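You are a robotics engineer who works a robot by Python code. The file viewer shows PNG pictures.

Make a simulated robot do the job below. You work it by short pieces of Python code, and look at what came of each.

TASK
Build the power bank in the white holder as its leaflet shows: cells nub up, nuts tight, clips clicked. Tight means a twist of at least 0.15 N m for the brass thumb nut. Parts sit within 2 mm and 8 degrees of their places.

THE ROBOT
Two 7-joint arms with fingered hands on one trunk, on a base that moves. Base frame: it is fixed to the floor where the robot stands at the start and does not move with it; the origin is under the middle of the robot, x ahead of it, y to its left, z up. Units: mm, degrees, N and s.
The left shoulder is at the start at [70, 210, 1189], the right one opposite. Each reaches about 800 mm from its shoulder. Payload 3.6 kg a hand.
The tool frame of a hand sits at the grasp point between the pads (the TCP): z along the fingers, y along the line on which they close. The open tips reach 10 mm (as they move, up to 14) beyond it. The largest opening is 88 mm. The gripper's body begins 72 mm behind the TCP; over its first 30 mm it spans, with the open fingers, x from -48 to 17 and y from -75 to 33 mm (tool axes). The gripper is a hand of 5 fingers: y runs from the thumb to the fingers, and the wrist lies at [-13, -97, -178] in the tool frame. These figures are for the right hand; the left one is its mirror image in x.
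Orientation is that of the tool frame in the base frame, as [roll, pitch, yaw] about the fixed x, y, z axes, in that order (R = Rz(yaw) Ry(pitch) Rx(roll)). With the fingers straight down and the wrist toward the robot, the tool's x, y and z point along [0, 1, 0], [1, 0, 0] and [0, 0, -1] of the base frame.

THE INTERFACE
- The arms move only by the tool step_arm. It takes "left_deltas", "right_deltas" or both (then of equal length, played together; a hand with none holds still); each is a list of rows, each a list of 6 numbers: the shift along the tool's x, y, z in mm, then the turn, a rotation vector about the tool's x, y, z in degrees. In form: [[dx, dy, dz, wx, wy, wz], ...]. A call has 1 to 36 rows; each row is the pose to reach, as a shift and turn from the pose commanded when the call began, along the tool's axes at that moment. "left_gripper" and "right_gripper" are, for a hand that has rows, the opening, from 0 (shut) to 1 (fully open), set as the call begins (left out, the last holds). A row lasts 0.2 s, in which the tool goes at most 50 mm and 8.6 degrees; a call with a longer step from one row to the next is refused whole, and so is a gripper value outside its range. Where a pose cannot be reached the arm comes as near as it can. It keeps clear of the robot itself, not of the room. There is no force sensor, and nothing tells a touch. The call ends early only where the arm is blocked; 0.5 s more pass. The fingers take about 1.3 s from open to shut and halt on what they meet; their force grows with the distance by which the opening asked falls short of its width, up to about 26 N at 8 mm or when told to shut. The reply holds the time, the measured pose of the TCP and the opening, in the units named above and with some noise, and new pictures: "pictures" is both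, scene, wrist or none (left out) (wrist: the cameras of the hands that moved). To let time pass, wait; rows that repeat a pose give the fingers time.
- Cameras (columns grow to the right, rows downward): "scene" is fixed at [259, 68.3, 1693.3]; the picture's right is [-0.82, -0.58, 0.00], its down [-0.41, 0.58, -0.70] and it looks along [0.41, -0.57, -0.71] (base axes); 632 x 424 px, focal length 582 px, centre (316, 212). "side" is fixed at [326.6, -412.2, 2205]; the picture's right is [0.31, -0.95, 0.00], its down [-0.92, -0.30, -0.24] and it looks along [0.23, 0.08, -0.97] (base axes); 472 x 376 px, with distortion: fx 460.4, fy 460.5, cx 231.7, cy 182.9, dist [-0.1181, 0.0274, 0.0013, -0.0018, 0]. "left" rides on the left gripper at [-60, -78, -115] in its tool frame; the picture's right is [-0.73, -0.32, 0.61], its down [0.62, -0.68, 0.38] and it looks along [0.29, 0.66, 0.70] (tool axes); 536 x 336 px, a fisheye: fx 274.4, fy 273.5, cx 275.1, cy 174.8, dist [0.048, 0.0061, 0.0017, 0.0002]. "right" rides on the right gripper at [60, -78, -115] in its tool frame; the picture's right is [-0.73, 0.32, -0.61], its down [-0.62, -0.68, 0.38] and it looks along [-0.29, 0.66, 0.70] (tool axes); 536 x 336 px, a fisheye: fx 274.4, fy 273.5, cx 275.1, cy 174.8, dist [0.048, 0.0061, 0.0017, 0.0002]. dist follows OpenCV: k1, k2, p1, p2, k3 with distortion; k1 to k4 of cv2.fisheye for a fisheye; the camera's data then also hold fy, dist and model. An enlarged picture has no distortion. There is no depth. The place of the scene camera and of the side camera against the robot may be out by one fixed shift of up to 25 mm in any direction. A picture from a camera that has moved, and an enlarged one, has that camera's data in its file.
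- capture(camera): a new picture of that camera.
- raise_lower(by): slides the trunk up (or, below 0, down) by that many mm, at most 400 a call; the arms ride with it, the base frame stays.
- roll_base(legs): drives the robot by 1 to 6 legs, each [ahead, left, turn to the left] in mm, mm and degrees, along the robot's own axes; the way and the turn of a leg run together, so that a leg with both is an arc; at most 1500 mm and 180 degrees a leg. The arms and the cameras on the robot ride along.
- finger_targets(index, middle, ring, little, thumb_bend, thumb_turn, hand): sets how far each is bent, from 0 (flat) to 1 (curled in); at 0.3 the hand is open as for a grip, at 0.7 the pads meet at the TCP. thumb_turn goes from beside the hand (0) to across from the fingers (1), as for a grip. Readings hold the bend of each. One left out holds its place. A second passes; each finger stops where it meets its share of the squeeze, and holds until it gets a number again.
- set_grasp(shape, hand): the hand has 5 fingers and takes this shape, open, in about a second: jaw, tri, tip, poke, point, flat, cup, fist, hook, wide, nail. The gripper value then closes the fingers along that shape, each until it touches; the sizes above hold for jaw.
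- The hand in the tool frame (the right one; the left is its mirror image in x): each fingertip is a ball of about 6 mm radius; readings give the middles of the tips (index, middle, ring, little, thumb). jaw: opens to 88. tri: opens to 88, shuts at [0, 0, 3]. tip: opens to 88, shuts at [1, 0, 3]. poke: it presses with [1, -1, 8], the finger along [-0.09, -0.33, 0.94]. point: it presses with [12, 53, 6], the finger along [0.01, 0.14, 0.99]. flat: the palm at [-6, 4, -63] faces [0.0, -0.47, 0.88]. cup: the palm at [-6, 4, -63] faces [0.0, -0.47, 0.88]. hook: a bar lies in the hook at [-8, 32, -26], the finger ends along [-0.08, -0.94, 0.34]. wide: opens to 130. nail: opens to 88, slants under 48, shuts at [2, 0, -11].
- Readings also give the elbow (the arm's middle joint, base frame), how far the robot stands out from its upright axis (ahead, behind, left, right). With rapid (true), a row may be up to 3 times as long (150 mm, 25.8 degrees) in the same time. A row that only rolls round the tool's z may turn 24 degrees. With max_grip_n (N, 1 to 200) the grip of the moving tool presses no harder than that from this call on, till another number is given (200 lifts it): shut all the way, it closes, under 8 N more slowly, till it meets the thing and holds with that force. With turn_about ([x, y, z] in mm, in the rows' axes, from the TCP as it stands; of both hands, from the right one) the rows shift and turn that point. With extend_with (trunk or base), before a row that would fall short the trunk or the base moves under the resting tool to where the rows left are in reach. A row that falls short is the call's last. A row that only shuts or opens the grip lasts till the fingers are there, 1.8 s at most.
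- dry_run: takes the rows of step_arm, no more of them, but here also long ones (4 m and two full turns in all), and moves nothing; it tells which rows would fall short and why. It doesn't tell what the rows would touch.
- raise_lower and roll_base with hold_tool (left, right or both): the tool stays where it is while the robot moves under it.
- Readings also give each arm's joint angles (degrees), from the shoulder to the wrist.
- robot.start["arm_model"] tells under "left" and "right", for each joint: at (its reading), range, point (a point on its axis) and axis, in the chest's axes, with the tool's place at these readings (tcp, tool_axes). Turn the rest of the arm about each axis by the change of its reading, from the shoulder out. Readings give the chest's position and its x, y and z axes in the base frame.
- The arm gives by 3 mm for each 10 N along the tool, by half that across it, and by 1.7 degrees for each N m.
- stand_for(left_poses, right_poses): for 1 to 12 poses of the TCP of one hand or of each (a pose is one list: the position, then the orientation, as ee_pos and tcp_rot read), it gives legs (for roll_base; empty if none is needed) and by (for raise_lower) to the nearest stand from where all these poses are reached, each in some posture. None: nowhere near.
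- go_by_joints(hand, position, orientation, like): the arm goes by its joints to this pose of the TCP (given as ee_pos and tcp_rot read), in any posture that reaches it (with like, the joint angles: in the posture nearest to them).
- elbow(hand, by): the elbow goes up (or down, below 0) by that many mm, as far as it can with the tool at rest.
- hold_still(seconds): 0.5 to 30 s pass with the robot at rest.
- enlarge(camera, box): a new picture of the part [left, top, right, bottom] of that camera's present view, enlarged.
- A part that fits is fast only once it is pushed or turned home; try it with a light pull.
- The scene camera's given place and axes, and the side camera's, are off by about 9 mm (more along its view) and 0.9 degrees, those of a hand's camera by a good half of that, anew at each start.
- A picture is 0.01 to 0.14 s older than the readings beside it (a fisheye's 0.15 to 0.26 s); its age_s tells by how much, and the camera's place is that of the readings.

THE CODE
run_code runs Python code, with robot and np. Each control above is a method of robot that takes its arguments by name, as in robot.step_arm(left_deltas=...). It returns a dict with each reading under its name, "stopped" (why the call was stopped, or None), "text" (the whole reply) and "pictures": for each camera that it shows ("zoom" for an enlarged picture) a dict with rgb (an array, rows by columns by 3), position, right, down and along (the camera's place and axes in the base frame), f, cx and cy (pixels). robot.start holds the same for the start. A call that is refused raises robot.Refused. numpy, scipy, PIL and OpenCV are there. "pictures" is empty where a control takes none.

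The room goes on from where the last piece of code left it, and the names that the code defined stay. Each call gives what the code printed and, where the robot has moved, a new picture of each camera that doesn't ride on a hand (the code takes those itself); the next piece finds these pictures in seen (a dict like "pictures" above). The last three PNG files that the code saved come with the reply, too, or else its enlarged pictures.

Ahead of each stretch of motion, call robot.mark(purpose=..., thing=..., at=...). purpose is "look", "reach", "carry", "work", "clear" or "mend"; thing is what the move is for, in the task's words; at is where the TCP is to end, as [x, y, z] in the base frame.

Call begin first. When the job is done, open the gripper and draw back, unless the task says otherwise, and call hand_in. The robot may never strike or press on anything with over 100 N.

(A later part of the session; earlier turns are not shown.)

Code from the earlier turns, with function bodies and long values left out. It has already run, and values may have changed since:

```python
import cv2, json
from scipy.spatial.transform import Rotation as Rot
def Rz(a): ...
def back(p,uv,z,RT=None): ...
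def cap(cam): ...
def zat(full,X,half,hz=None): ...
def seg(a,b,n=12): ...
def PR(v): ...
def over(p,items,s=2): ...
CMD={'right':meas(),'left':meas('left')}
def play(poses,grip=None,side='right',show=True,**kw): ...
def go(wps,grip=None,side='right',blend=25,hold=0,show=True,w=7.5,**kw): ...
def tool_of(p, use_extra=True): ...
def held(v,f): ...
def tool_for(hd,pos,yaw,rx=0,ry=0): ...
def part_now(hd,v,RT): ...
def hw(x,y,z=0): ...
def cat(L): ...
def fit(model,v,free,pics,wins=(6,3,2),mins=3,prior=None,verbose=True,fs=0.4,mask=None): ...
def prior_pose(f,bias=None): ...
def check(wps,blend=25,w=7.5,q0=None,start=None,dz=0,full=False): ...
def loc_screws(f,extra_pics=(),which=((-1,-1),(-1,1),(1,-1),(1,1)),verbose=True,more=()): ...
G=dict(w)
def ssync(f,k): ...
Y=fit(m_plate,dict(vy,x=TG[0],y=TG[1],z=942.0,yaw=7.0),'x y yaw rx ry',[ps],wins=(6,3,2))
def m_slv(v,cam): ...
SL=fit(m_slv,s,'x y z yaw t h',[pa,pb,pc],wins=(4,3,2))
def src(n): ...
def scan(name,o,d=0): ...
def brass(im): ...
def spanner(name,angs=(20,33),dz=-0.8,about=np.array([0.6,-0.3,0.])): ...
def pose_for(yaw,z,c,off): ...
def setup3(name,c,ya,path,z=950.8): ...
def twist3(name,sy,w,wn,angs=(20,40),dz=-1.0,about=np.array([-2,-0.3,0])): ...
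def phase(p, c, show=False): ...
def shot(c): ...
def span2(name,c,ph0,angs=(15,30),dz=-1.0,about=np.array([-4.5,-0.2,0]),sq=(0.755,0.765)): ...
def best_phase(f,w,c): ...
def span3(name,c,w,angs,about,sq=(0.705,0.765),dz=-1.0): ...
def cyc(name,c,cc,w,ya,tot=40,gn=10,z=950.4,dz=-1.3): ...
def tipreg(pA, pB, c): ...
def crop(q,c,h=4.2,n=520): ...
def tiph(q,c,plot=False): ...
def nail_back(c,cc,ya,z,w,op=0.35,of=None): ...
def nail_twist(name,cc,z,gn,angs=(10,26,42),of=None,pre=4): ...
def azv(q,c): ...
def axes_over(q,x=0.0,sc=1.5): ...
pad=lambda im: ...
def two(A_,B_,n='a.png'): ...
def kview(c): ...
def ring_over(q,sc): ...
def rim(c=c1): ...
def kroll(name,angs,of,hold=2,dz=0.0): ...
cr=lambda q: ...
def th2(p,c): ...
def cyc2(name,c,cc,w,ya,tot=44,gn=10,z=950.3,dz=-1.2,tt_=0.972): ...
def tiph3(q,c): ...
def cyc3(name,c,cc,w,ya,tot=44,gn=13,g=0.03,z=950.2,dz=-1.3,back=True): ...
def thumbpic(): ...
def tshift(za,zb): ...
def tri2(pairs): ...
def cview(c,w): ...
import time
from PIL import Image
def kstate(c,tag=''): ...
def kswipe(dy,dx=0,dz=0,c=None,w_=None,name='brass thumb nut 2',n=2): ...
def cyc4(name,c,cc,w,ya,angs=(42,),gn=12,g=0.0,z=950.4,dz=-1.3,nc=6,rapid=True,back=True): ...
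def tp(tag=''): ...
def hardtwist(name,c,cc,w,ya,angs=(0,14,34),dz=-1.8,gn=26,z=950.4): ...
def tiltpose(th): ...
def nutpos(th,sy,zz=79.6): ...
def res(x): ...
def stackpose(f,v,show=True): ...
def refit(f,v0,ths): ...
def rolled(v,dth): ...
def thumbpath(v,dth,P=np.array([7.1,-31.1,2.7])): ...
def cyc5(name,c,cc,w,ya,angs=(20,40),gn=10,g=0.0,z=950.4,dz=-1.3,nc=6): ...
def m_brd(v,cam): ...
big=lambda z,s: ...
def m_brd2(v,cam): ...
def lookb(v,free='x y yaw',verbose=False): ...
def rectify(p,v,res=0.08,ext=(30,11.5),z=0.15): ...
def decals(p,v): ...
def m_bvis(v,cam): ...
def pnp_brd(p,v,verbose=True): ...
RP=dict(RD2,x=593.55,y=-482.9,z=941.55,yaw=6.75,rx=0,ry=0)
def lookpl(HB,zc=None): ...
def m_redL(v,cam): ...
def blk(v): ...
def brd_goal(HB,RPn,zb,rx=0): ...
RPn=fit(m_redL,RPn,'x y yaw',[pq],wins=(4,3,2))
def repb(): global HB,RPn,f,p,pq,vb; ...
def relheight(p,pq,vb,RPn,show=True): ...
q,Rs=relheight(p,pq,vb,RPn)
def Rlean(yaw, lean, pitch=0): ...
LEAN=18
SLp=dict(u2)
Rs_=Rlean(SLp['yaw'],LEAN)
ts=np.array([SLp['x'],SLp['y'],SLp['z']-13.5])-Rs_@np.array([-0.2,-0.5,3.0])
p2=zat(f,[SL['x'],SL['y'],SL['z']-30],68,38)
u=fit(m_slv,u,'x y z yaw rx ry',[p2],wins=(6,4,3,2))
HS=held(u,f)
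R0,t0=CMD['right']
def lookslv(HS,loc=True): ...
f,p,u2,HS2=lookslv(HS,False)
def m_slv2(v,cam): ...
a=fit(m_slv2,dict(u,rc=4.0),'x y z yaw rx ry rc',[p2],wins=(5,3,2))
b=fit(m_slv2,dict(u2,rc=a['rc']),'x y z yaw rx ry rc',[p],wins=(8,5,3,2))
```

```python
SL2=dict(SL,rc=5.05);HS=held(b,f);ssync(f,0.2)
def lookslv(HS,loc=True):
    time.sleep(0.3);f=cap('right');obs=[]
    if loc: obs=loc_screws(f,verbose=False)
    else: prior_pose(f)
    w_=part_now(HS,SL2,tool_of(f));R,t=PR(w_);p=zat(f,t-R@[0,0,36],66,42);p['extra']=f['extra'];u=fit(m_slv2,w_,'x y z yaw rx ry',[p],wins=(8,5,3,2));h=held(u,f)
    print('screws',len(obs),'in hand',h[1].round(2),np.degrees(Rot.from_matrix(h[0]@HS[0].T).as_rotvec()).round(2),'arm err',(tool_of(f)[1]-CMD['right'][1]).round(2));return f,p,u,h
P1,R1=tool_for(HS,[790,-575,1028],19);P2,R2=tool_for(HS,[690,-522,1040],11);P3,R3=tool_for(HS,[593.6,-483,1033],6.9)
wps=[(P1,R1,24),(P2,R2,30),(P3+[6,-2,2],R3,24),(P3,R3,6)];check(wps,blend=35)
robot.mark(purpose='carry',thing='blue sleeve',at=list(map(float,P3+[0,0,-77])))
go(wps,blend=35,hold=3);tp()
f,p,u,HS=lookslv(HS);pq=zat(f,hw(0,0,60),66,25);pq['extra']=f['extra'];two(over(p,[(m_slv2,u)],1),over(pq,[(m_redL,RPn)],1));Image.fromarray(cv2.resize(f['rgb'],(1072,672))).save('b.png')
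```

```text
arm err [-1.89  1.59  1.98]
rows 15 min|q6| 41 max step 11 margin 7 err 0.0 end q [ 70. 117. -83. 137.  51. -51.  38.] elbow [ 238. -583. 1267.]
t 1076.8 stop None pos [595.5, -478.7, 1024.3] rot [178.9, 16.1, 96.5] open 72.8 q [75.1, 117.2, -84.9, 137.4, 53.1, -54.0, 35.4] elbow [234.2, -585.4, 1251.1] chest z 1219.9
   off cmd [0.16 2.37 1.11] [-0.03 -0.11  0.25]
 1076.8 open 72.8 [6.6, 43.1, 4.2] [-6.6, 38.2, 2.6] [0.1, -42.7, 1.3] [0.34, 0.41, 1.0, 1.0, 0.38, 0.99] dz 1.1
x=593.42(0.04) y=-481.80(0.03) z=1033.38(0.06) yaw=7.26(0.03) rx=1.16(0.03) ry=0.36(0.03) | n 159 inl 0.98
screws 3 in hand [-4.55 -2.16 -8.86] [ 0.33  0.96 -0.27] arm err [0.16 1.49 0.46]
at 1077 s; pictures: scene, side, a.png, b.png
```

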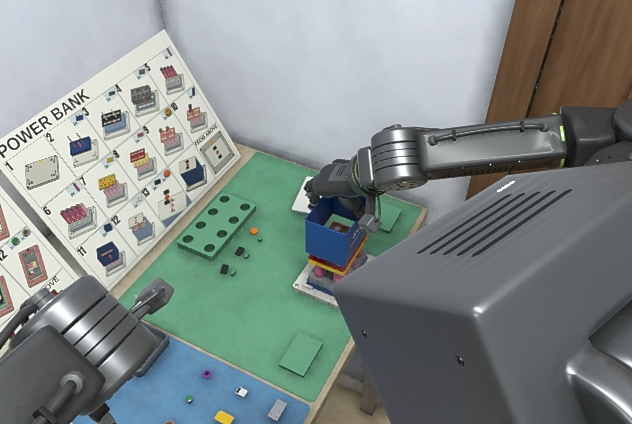

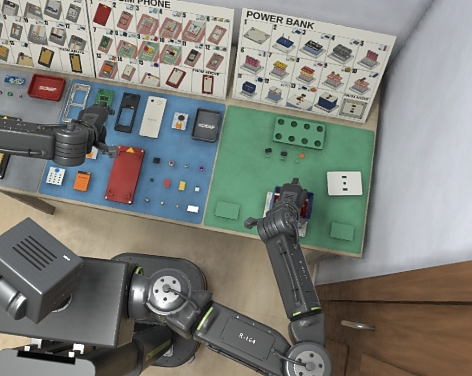

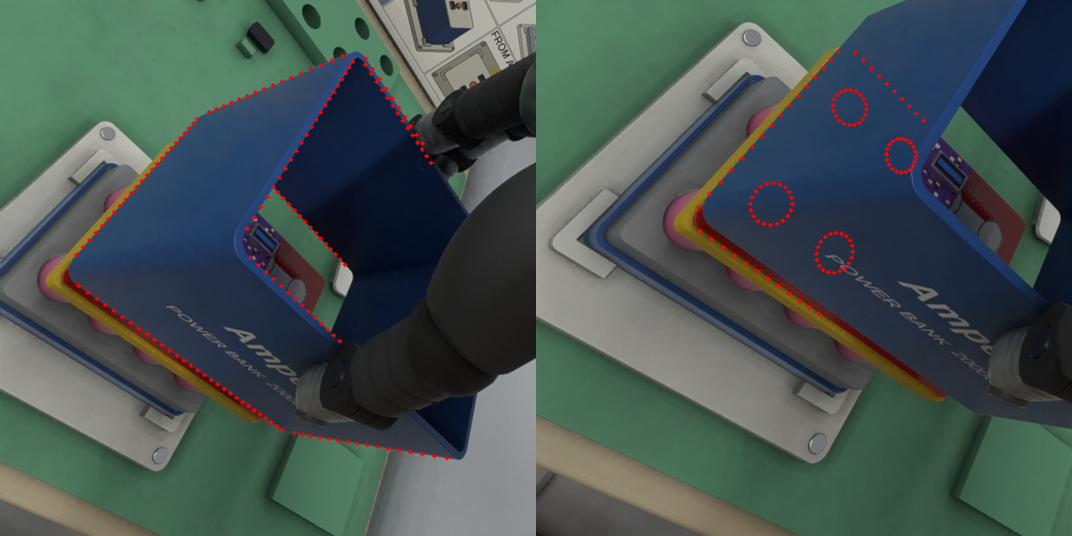

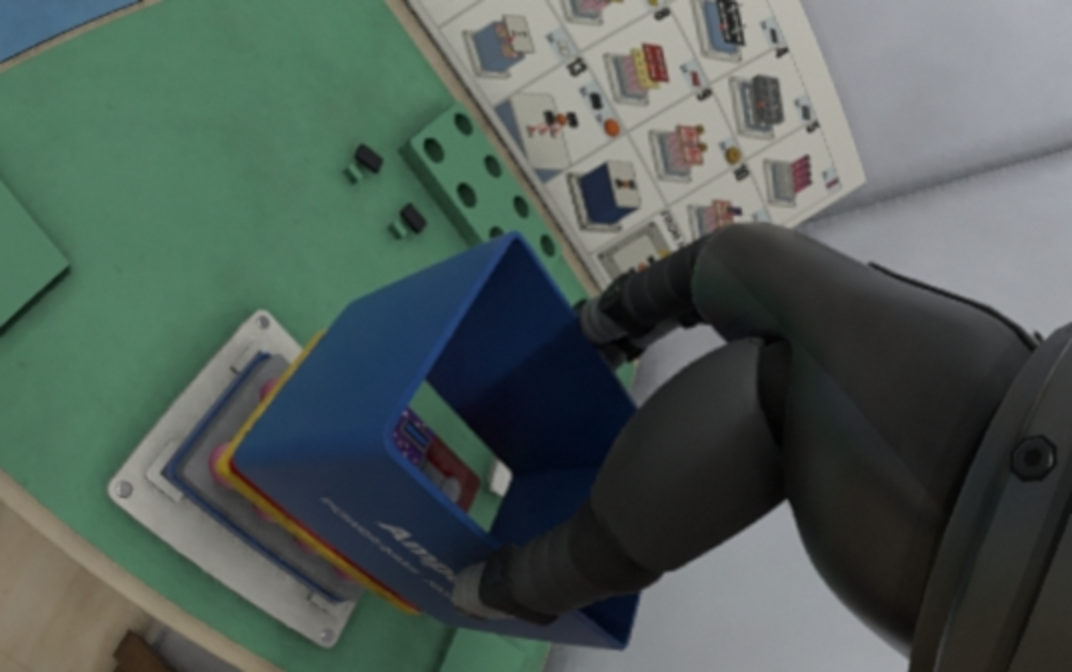

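```python
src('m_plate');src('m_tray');print(Y);print(G);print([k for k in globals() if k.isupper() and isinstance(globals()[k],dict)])
s=cap('scene');qs=zat(s,hw(0,20,50),55,30);p1=zat(f,hw(-30,44,62),18,8);p1['extra']=f['extra'];p3=zat(f,hw(-32,46,14),20,10);p3['extra']=f['extra']
two(p1['rgb'],p3['rgb']);Image.fromarray(cv2.resize(qs['rgb'],None,fx=2,fy=2)).save('b.png');Image.fromarray(cv2.resize(q['rgb'],None,fx=2,fy=2)).save('c.png')
```

```text
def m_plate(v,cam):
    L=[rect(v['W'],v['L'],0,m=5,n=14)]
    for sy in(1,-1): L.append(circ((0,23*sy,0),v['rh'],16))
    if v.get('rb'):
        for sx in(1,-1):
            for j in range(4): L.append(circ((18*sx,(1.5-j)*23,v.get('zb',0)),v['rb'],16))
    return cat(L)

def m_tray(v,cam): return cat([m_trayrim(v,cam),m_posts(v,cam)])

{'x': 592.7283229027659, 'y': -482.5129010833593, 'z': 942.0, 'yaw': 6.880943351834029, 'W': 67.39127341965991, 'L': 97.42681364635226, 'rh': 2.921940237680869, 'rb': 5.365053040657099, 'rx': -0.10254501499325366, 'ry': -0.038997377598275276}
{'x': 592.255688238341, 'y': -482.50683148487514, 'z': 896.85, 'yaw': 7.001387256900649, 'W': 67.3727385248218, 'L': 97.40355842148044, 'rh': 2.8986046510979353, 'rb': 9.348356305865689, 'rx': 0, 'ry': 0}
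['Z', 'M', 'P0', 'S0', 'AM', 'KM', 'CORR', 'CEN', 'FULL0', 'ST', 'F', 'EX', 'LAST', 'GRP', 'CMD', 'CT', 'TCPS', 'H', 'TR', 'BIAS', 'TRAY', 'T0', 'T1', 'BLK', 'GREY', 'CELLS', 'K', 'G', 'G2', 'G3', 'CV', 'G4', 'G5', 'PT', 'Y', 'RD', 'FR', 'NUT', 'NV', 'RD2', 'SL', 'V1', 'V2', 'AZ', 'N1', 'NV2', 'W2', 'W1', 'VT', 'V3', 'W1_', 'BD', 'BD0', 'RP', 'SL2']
at 1077 s; pictures: a.png, b.png, c.png
```

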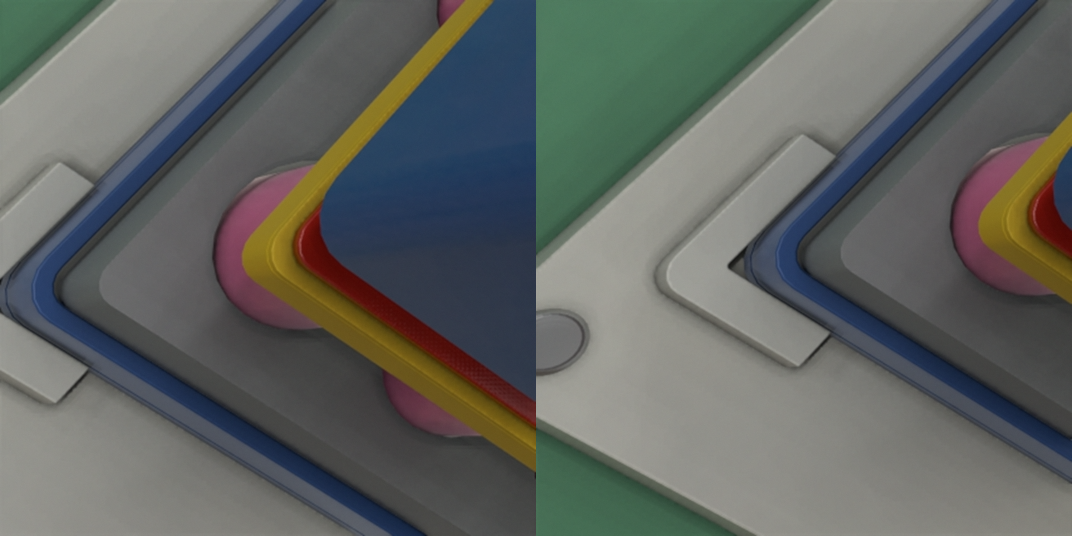

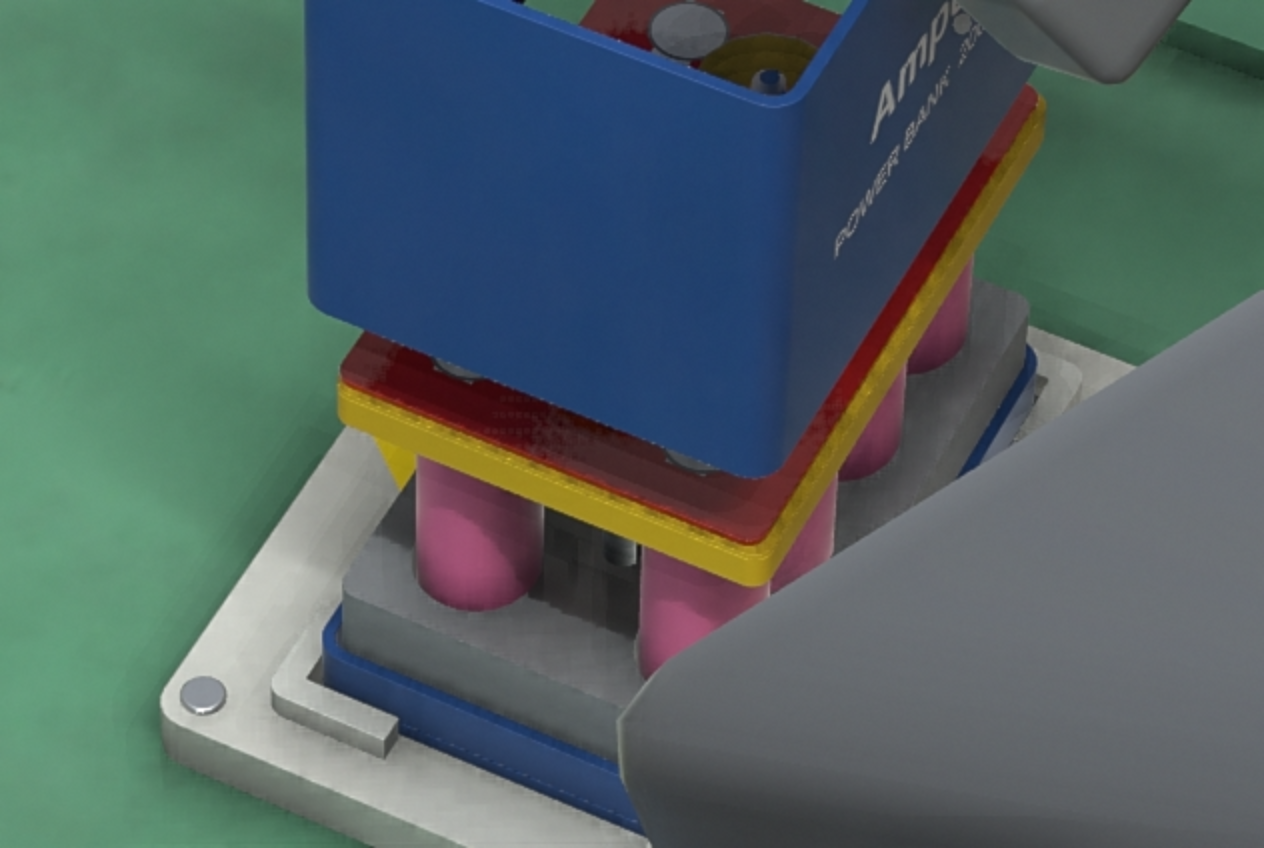

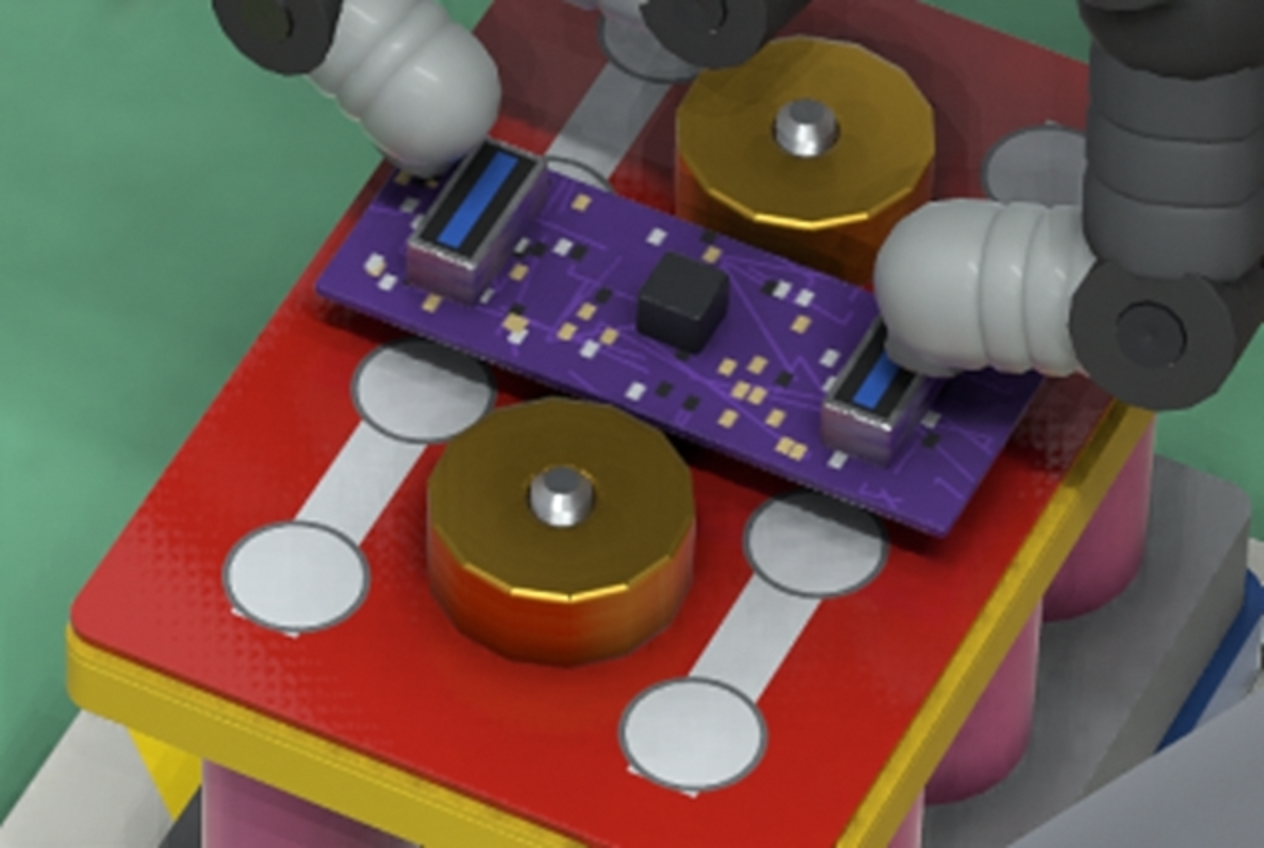

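```python
def m_stk(v,cam):
    # origin: red top; visible edges of red (top) and yellow (bottom), near and left sides
    w,l=66.3/2,96.35/2;W,L=67.35/2,97.35/2;hb=v.get('hb',7.6)
    return cat([seg((-W,L-6,-hb),(-W,-L+6,-hb),30),seg((W-6,L,-hb),(-W+6,L,-hb),22)])
def m_stkS(v,cam):
    w,l=66.3/2,96.35/2;return cat([m_stk(v,cam),seg((w-4,l,-1.0),(-w+4,l,-1.0),16),seg((-w,l-4,-1.0),(-w,-l+4,-1.0),16)])
pq=zat(f,hw(0,0,62),66,10);pq['extra']=f['extra']
ST_=dict(RP,x=593.55,y=-483.0,yaw=6.9,hb=7.6)
a=fit(m_stk,ST_,'hb',[pq],wins=(6,4,3,2));a2=fit(m_stk,a,'x y yaw',[pq],wins=(3,2))
Rs0=fit(m_redL,RPn,'x y yaw',[q],wins=(5,3,2));b=fit(m_stk,dict(Rs0,hb=a['hb']),'hb',[q],wins=(6,4,3,2));b2=fit(m_stk,b,'x y yaw',[qs],wins=(3,2))
def slv_goal(HS,zb,c,yaw): return tool_for(HS,[c[0],c[1],zb+71.6],yaw)
ssync(f,0.6);P,Rg=slv_goal(HS,943.8,(593.5,-482.95),6.9)
robot.mark(purpose='carry',thing='blue sleeve',at=list(map(float,P)))
go([(P+[0,0,12],Rg,5),(P,Rg,5)],blend=3,hold=3,w=1.5,show=False)
f,p,u,HS=lookslv(HS);pq=zat(f,hw(0,0,62),66,10);pq['extra']=f['extra'];a3=fit(m_stk,a,'x y yaw',[pq],wins=(3,2))
def bot(v): R,t=PR(v);return t-R@[0,0,71.6]
print('bottom',bot(u).round(2));qs=zat(cap('scene'),hw(0,10,90),58,50);two(over(pq,[(m_stk,a3),(m_slv2,u)],1),over(qs,[(m_stk,b2),(m_slv2,dict(u,inb=0))],1))
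```

```text
hb=9.55(0.11) | n 52 inl 0.65
x=593.49(0.02) y=-483.24(0.03) yaw=7.07(0.05) | n 52 inl 0.98
x=593.78(0.03) y=-483.47(0.02) yaw=7.01(0.05) | n 105 inl 0.91
hb=9.90(0.07) | n 22 inl 0.86
x=593.82(0.03) y=-484.41(0.04) yaw=7.11(0.06) | n 52 inl 0.94
   arm err [0.16 1.49 0.46]
x=594.34(0.04) y=-484.56(0.03) z=1014.52(0.06) yaw=6.23(0.03) rx=0.47(0.03) ry=-0.15(0.03) | n 158 inl 0.97
screws 3 in hand [-4.32 -1.93 -8.37] [-0.07  0.3   0.52] arm err [ 0.6  -1.7  -0.35]
x=593.55(0.02) y=-483.35(0.03) yaw=6.97(0.05) | n 52 inl 0.98
bottom [ 594.46 -483.95  942.92]
at 1079 s; pictures: scene, side, a.png
```

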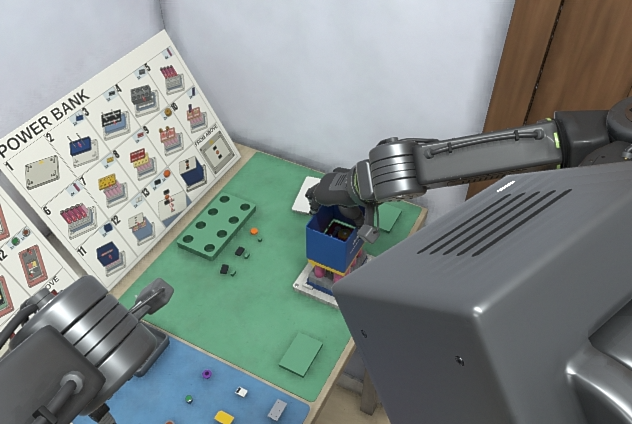

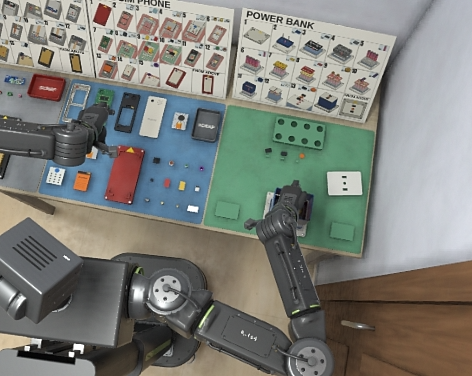

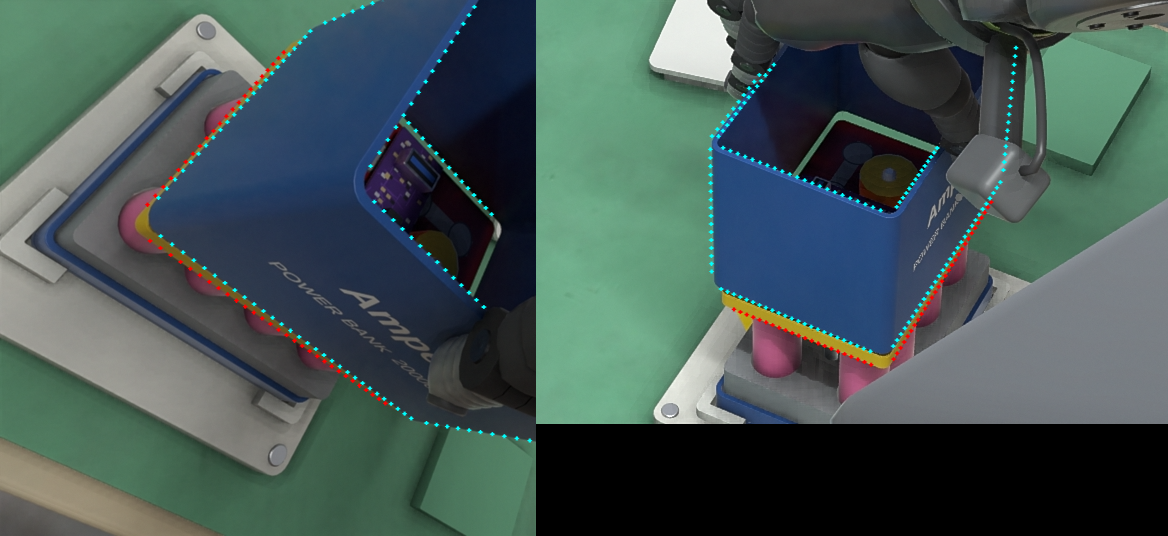

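```python
TG=np.array([593.5,-483.2]);TY=6.95
ssync(f,0.8);P,Rg=slv_goal(HS,942.9,TG,TY)
go([(P,Rg,1.5)],hold=2,w=0.7,show=False)
def slvrep():
    global f,p,u,HS,pq,qs
    f,p,u,HS=lookslv(HS);pq=zat(f,hw(0,0,62),66,10);pq['extra']=f['extra'];print('bottom',bot(u).round(2));qs=zat(cap('scene'),hw(0,10,70),58,50);two(over(p,[(m_slv2,u)],1),qs['rgb']);tp()
slvrep()
z_=zat(f,hw(25,-25,69),30,4);Image.fromarray(np.clip(z_['rgb']*2.2,0,255).astype(np.uint8)).save('b.png')
```

```text
arm err [ 0.6  -1.7  -0.35]
x=594.03(0.04) y=-482.81(0.03) z=1014.90(0.06) yaw=7.17(0.03) rx=-0.86(0.03) ry=0.15(0.03) | n 160 inl 0.98
screws 3 in hand [-4.52 -1.68 -8.69] [-0.04 -0.68 -0.43] arm err [0.28 0.43 0.02]
bottom [ 593.98 -483.9   943.31]
 1079.4 open 73.1 [6.6, 43.1, 4.2] [-7.4, 37.8, 3.2] [0.0, -42.5, 3.2] [0.34, 0.41, 1.0, 1.0, 0.38, 0.99] dz 0.8
at 1079 s; pictures: scene, side, a.png, b.png
```

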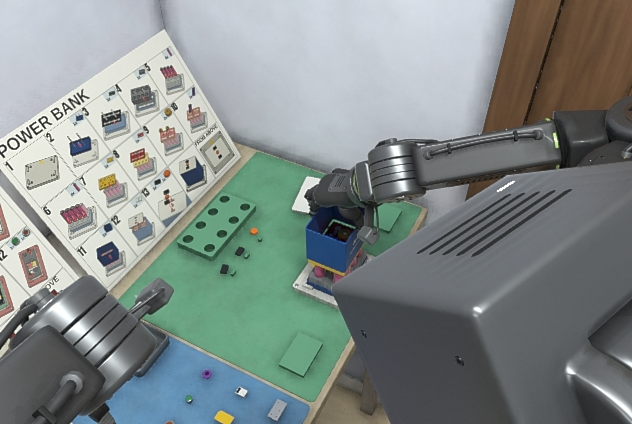

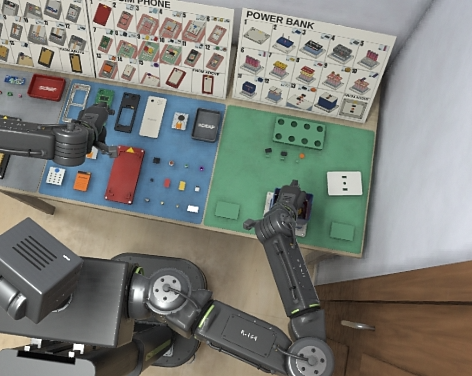

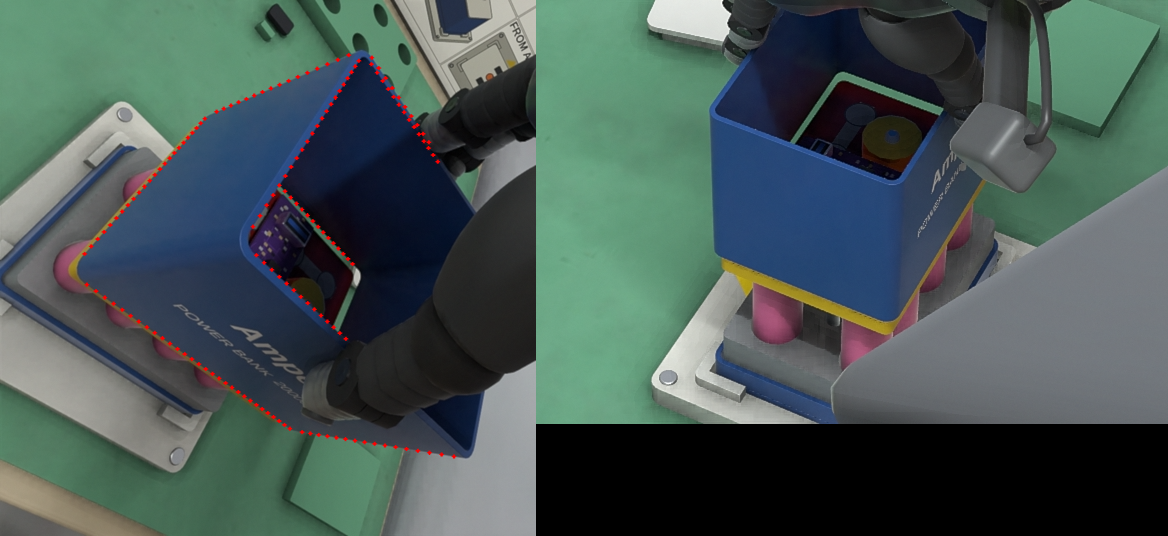

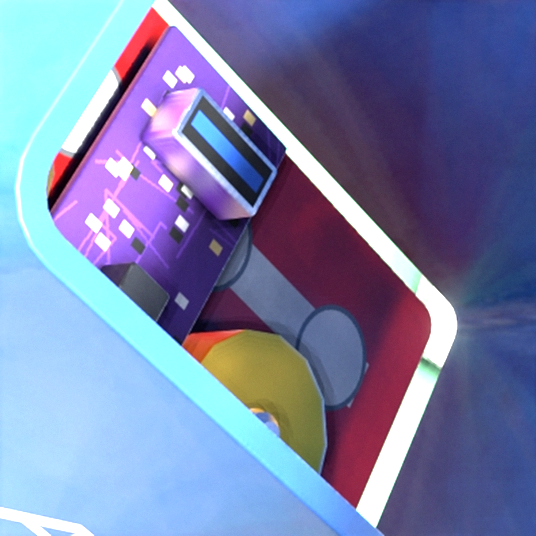

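```python
R0,t0=CMD['right'];d=np.array([-0.4,0.25,0]);dR=Rot.from_rotvec(np.radians([0.4,0,-0.15])).as_matrix();Rn=dR@R0
robot.mark(purpose='carry',thing='blue sleeve',at=list(map(float,t0+d+[0,0,-5.5])))
play([(Rn,t0+d+[0,0,-h]) for h in(0.3,1.3,2.6,4,5.5,5.5,5.5)],show=False);slvrep()
```

```text
x=593.70(0.04) y=-482.93(0.03) z=1009.64(0.07) yaw=7.17(0.03) rx=-0.20(0.03) ry=0.18(0.03) | n 153 inl 0.97
screws 3 in hand [-4.56 -1.52 -8.66] [ 0.09 -0.09 -0.06] arm err [0.18 0.22 0.3 ]
bottom [ 593.51 -483.21  938.04]
 1080.9 open 73.1 [6.6, 43.1, 4.2] [-7.4, 37.8, 3.2] [0.0, -42.5, 3.2] [0.34, 0.4, 1.0, 1.0, 0.38, 0.99] dz 0.9
at 1081 s; pictures: scene, side, a.png
```

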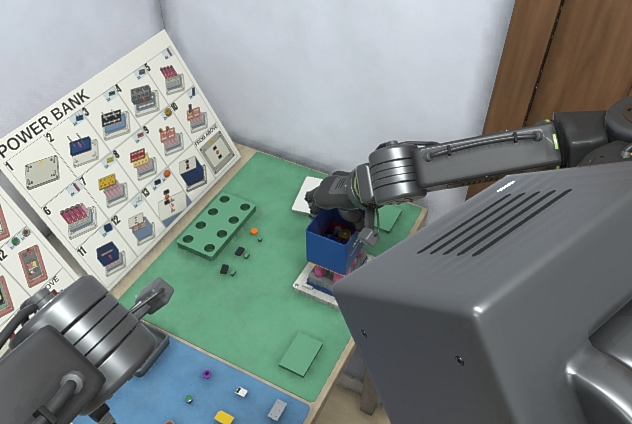

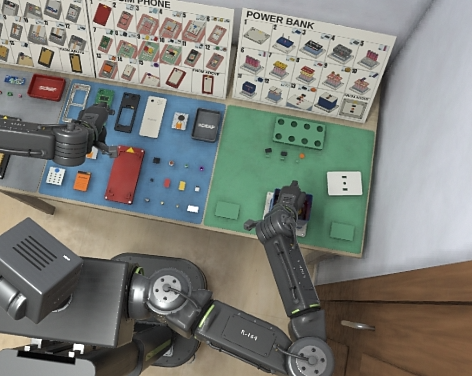

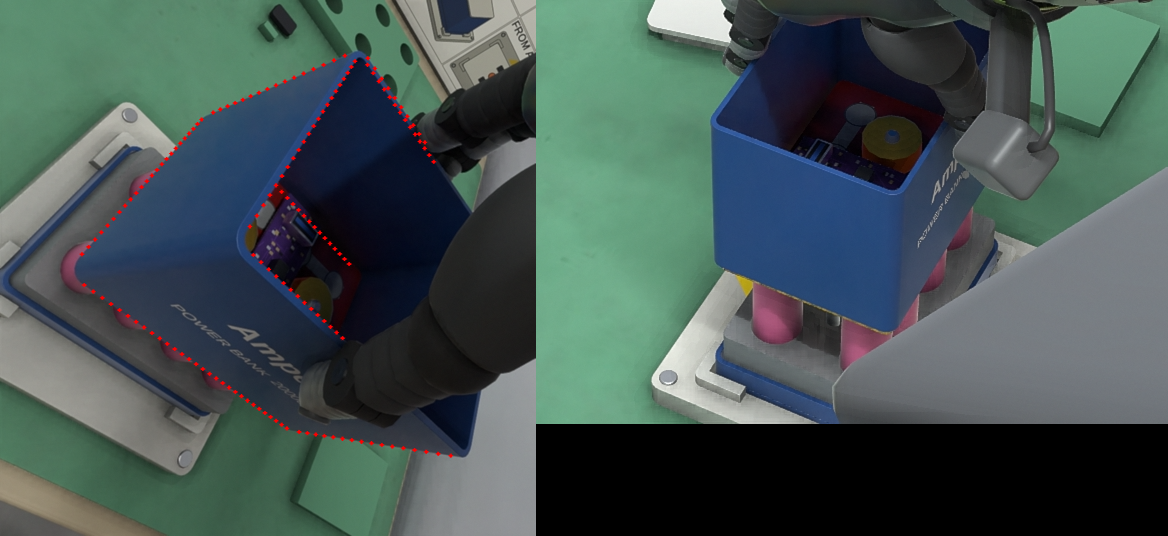

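```python
SL2['inb']=0
def m_gry(v,cam):
    W,L=67.37/2,97.4/2;return cat([seg((-W,L-6,0),(-W,-10,0),24),seg((W-6,L,0),(-W+6,L,0),22)])
pg=zat(f,hw(0,0,24),66,10);pg['extra']=f['extra'];gg=fit(m_gry,dict(G,x=593.3,y=-482.9),'x y yaw',[pg],wins=(4,3,2))
ssync(f,0.5);P,Rg=slv_goal(HS,900.0,(593.45,-483.05),7.0)
robot.mark(purpose='carry',thing='blue sleeve',at=list(map(float,P)))
go([(P,Rg,7)],hold=2,w=0.3,show=False);slvrep();Image.fromarray(over(pg,[(m_gry,gg)],2)).save('b.png')
```

```text
x=592.45(0.04) y=-482.87(0.06) yaw=7.04(0.07) | n 26 inl 1.00
   arm err [0.18 0.22 0.3 ]
x=593.50(0.04) y=-482.82(0.03) z=971.12(0.07) yaw=7.16(0.04) rx=-0.53(0.03) ry=0.21(0.03) | n 146 inl 0.98
screws 3 in hand [-4.52 -1.57 -8.71] [ 0.07 -0.36 -0.06] arm err [ 0.08  0.15 -0.52]
bottom [ 593.33 -483.51  899.52]
 1082.8 open 73.1 [6.6, 43.1, 4.2] [-7.4, 37.8, 3.2] [0.0, -42.5, 3.2] [0.34, 0.4, 1.0, 1.0, 0.38, 0.99] dz -0.6
at 1083 s; pictures: scene, side, a.png, b.png
```

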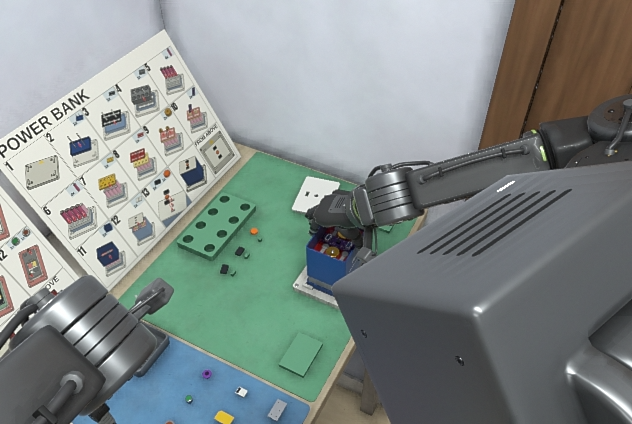

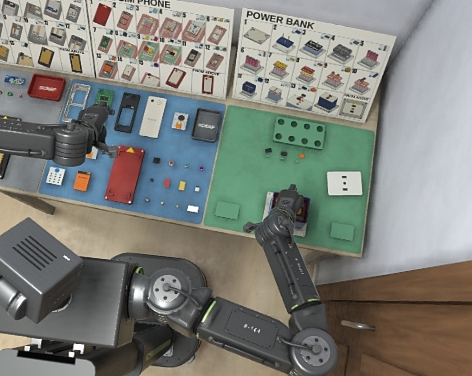

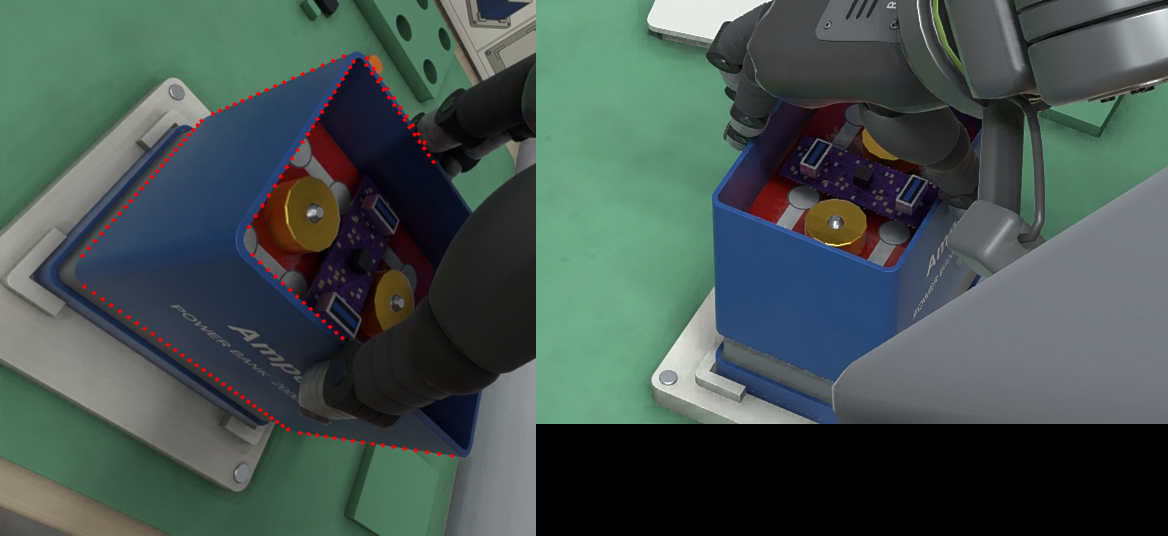

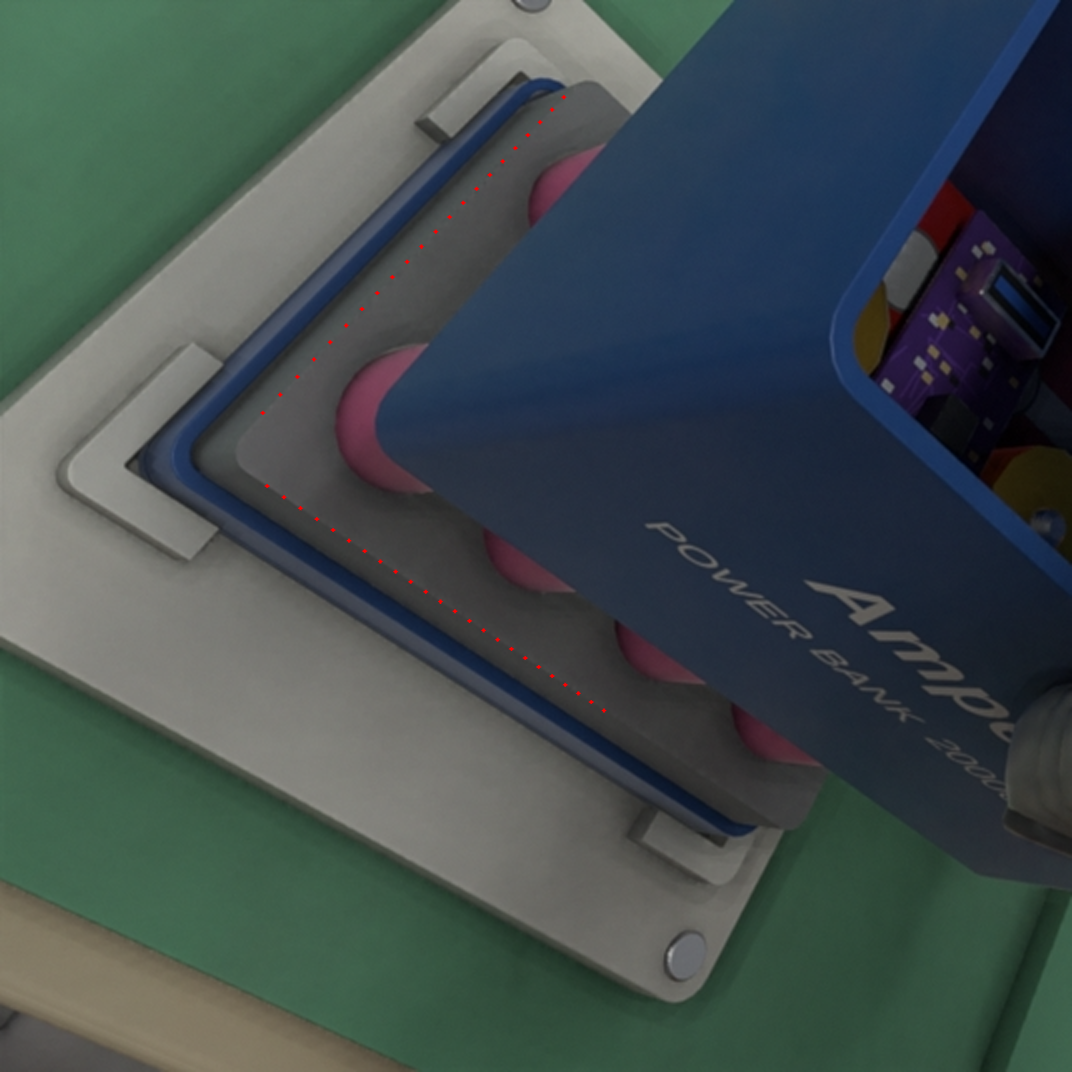

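```python
R0,t0=CMD['right'];dR=Rot.from_rotvec(np.radians([0.6,0.45,-0.08])).as_matrix();piv=np.array([593.45,-483.1,936.]);Rn=dR@R0;tn=dR@(t0-piv)+piv
robot.mark(purpose='carry',thing='blue sleeve',at=list(map(float,tn+[0,0,-7])))
play([(Rn,tn+[0,0,-h]) for h in(0.5,2,3.5,5.2,7,7,7)],show=False);slvrep()
```

```text
x=593.65(0.04) y=-483.84(0.04) z=964.30(0.07) yaw=7.39(0.04) rx=0.81(0.04) ry=0.70(0.03) | n 146 inl 0.94
screws 2 in hand [-4.52 -1.62 -8.71] [ 0.2   1.02 -0.15] arm err [ 0.02 -0.54 -0.35]
bottom [ 592.65 -482.95  892.71]
 1084.4 open 73.1 [6.6, 43.1, 4.2] [-7.4, 37.8, 3.2] [0.0, -42.5, 3.2] [0.34, 0.4, 1.0, 1.0, 0.38, 0.99] dz -0.4
at 1084 s; pictures: scene, side, a.png
```

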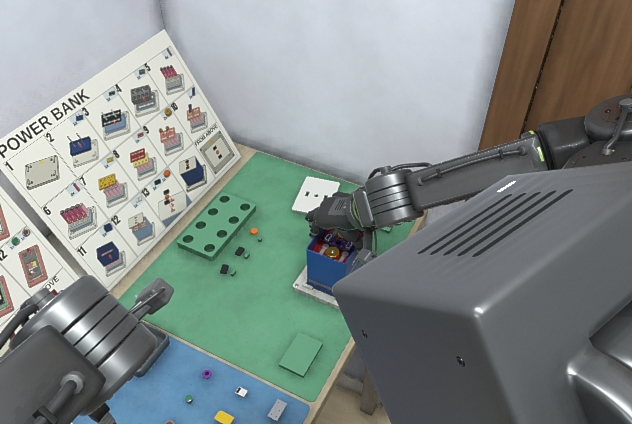

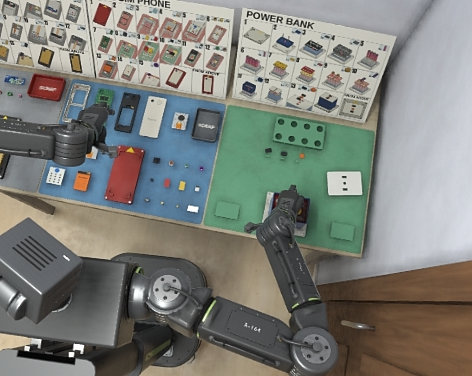

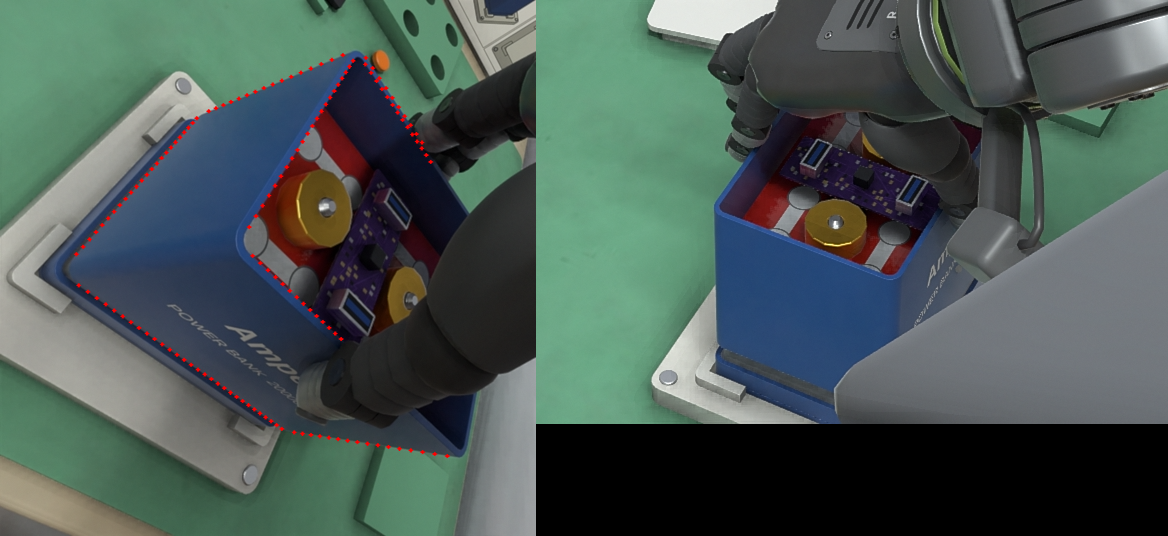

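```python
R0,t0=CMD['right'];dR=Rot.from_rotvec(np.radians([-0.45,-0.3,-0.15])).as_matrix();piv=np.array([593.2,-483.0,915.]);Rn=dR@R0;tn=dR@(t0-piv)+piv
robot.mark(purpose='work',thing='blue sleeve',at=list(map(float,tn+[0,0,-11])))
play([(Rn,tn+[0,0,-h]) for h in(2,5,7.5,9.3,11,11,11)],show=False);slvrep();Image.fromarray(cv2.resize(zat(cap('scene'),hw(10,51,14),25,8)['rgb'],None,fx=2,fy=2)).save('b.png')
```

```text
x=592.07(0.06) y=-481.70(0.07) z=956.35(0.10) yaw=7.88(0.07) rx=2.11(0.06) ry=1.33(0.04) | n 106 inl 0.64
screws 3 in hand [-3.65 -2.52 -9.96] [ 0.5   1.52 -1.16] arm err [-0.27  0.17  1.77]
bottom [ 590.06 -479.31  884.82]
 1085.9 open 74.2 [6.6, 43.1, 4.2] [-6.7, 39.3, 2.6] [-1.4, -42.4, 2.5] [0.34, 0.4, 1.0, 1.0, 0.37, 0.99] dz 2.6
at 1086 s; pictures: scene, side, a.png, b.png
```

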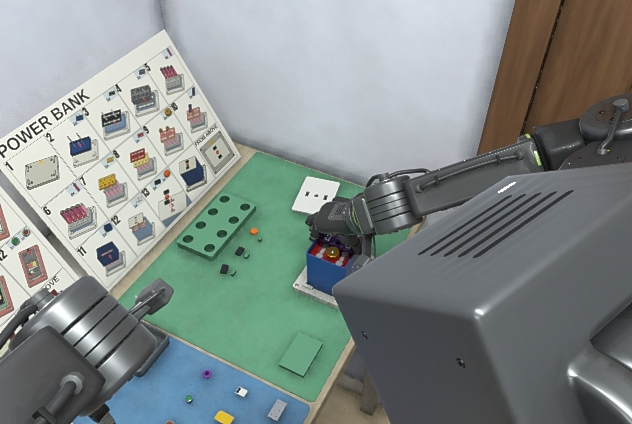

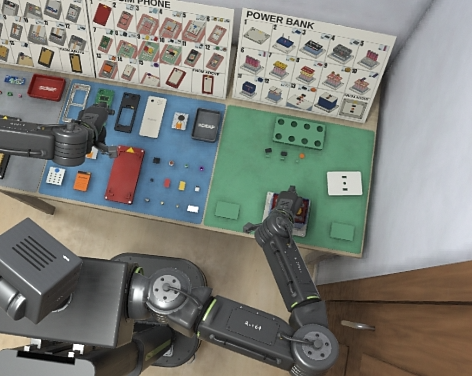

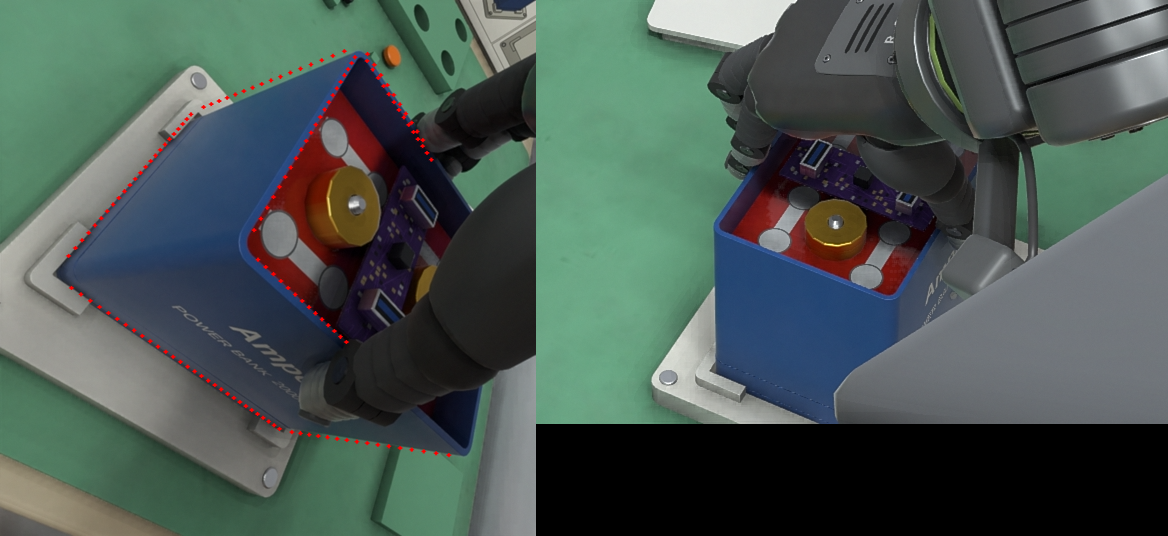

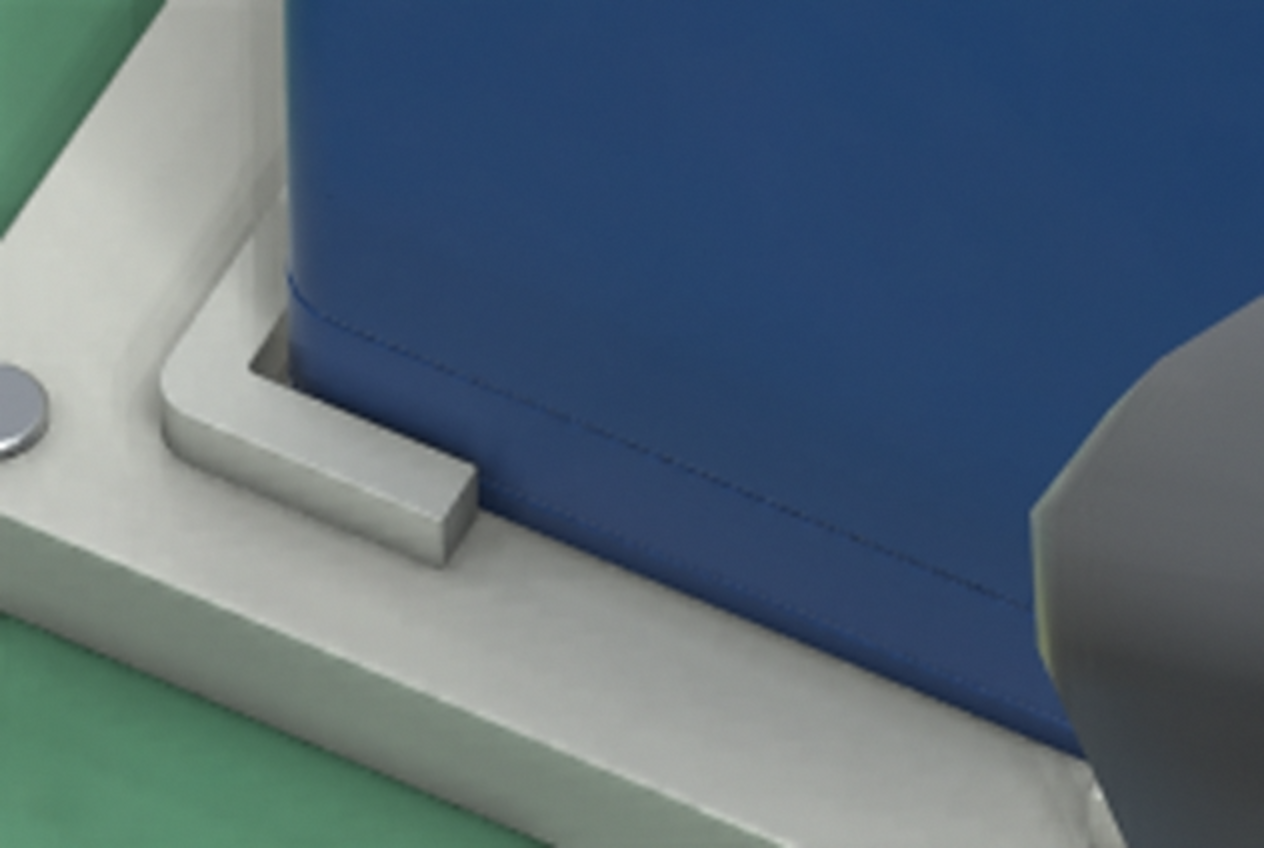

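```python
q0=zat(cap('scene'),hw(10,51,14),25,8);R0,t0=CMD['right']
robot.mark(purpose='work',thing='blue sleeve',at=list(map(float,t0+[0,0,6.5])))
play([(R0,t0+[0,0,h]) for h in(2.5,4.8,6.5,6.5,6.5)],show=False);tp();time.sleep(0.2)
q1=zat(cap('scene'),hw(10,51,14),25,8);Image.fromarray(np.vstack([q0['rgb'],q1['rgb']])).resize((948,1272)).save('a.png')
```

```text
1087.2 open 75.3 [8.5, 42.9, 3.9] [-7.1, 38.9, 3.4] [0.7, -42.0, 2.1] [0.34, 0.4, 1.0, 1.0, 0.36, 0.98] dz -2.1
at 1087 s; pictures: scene, side, a.png
```

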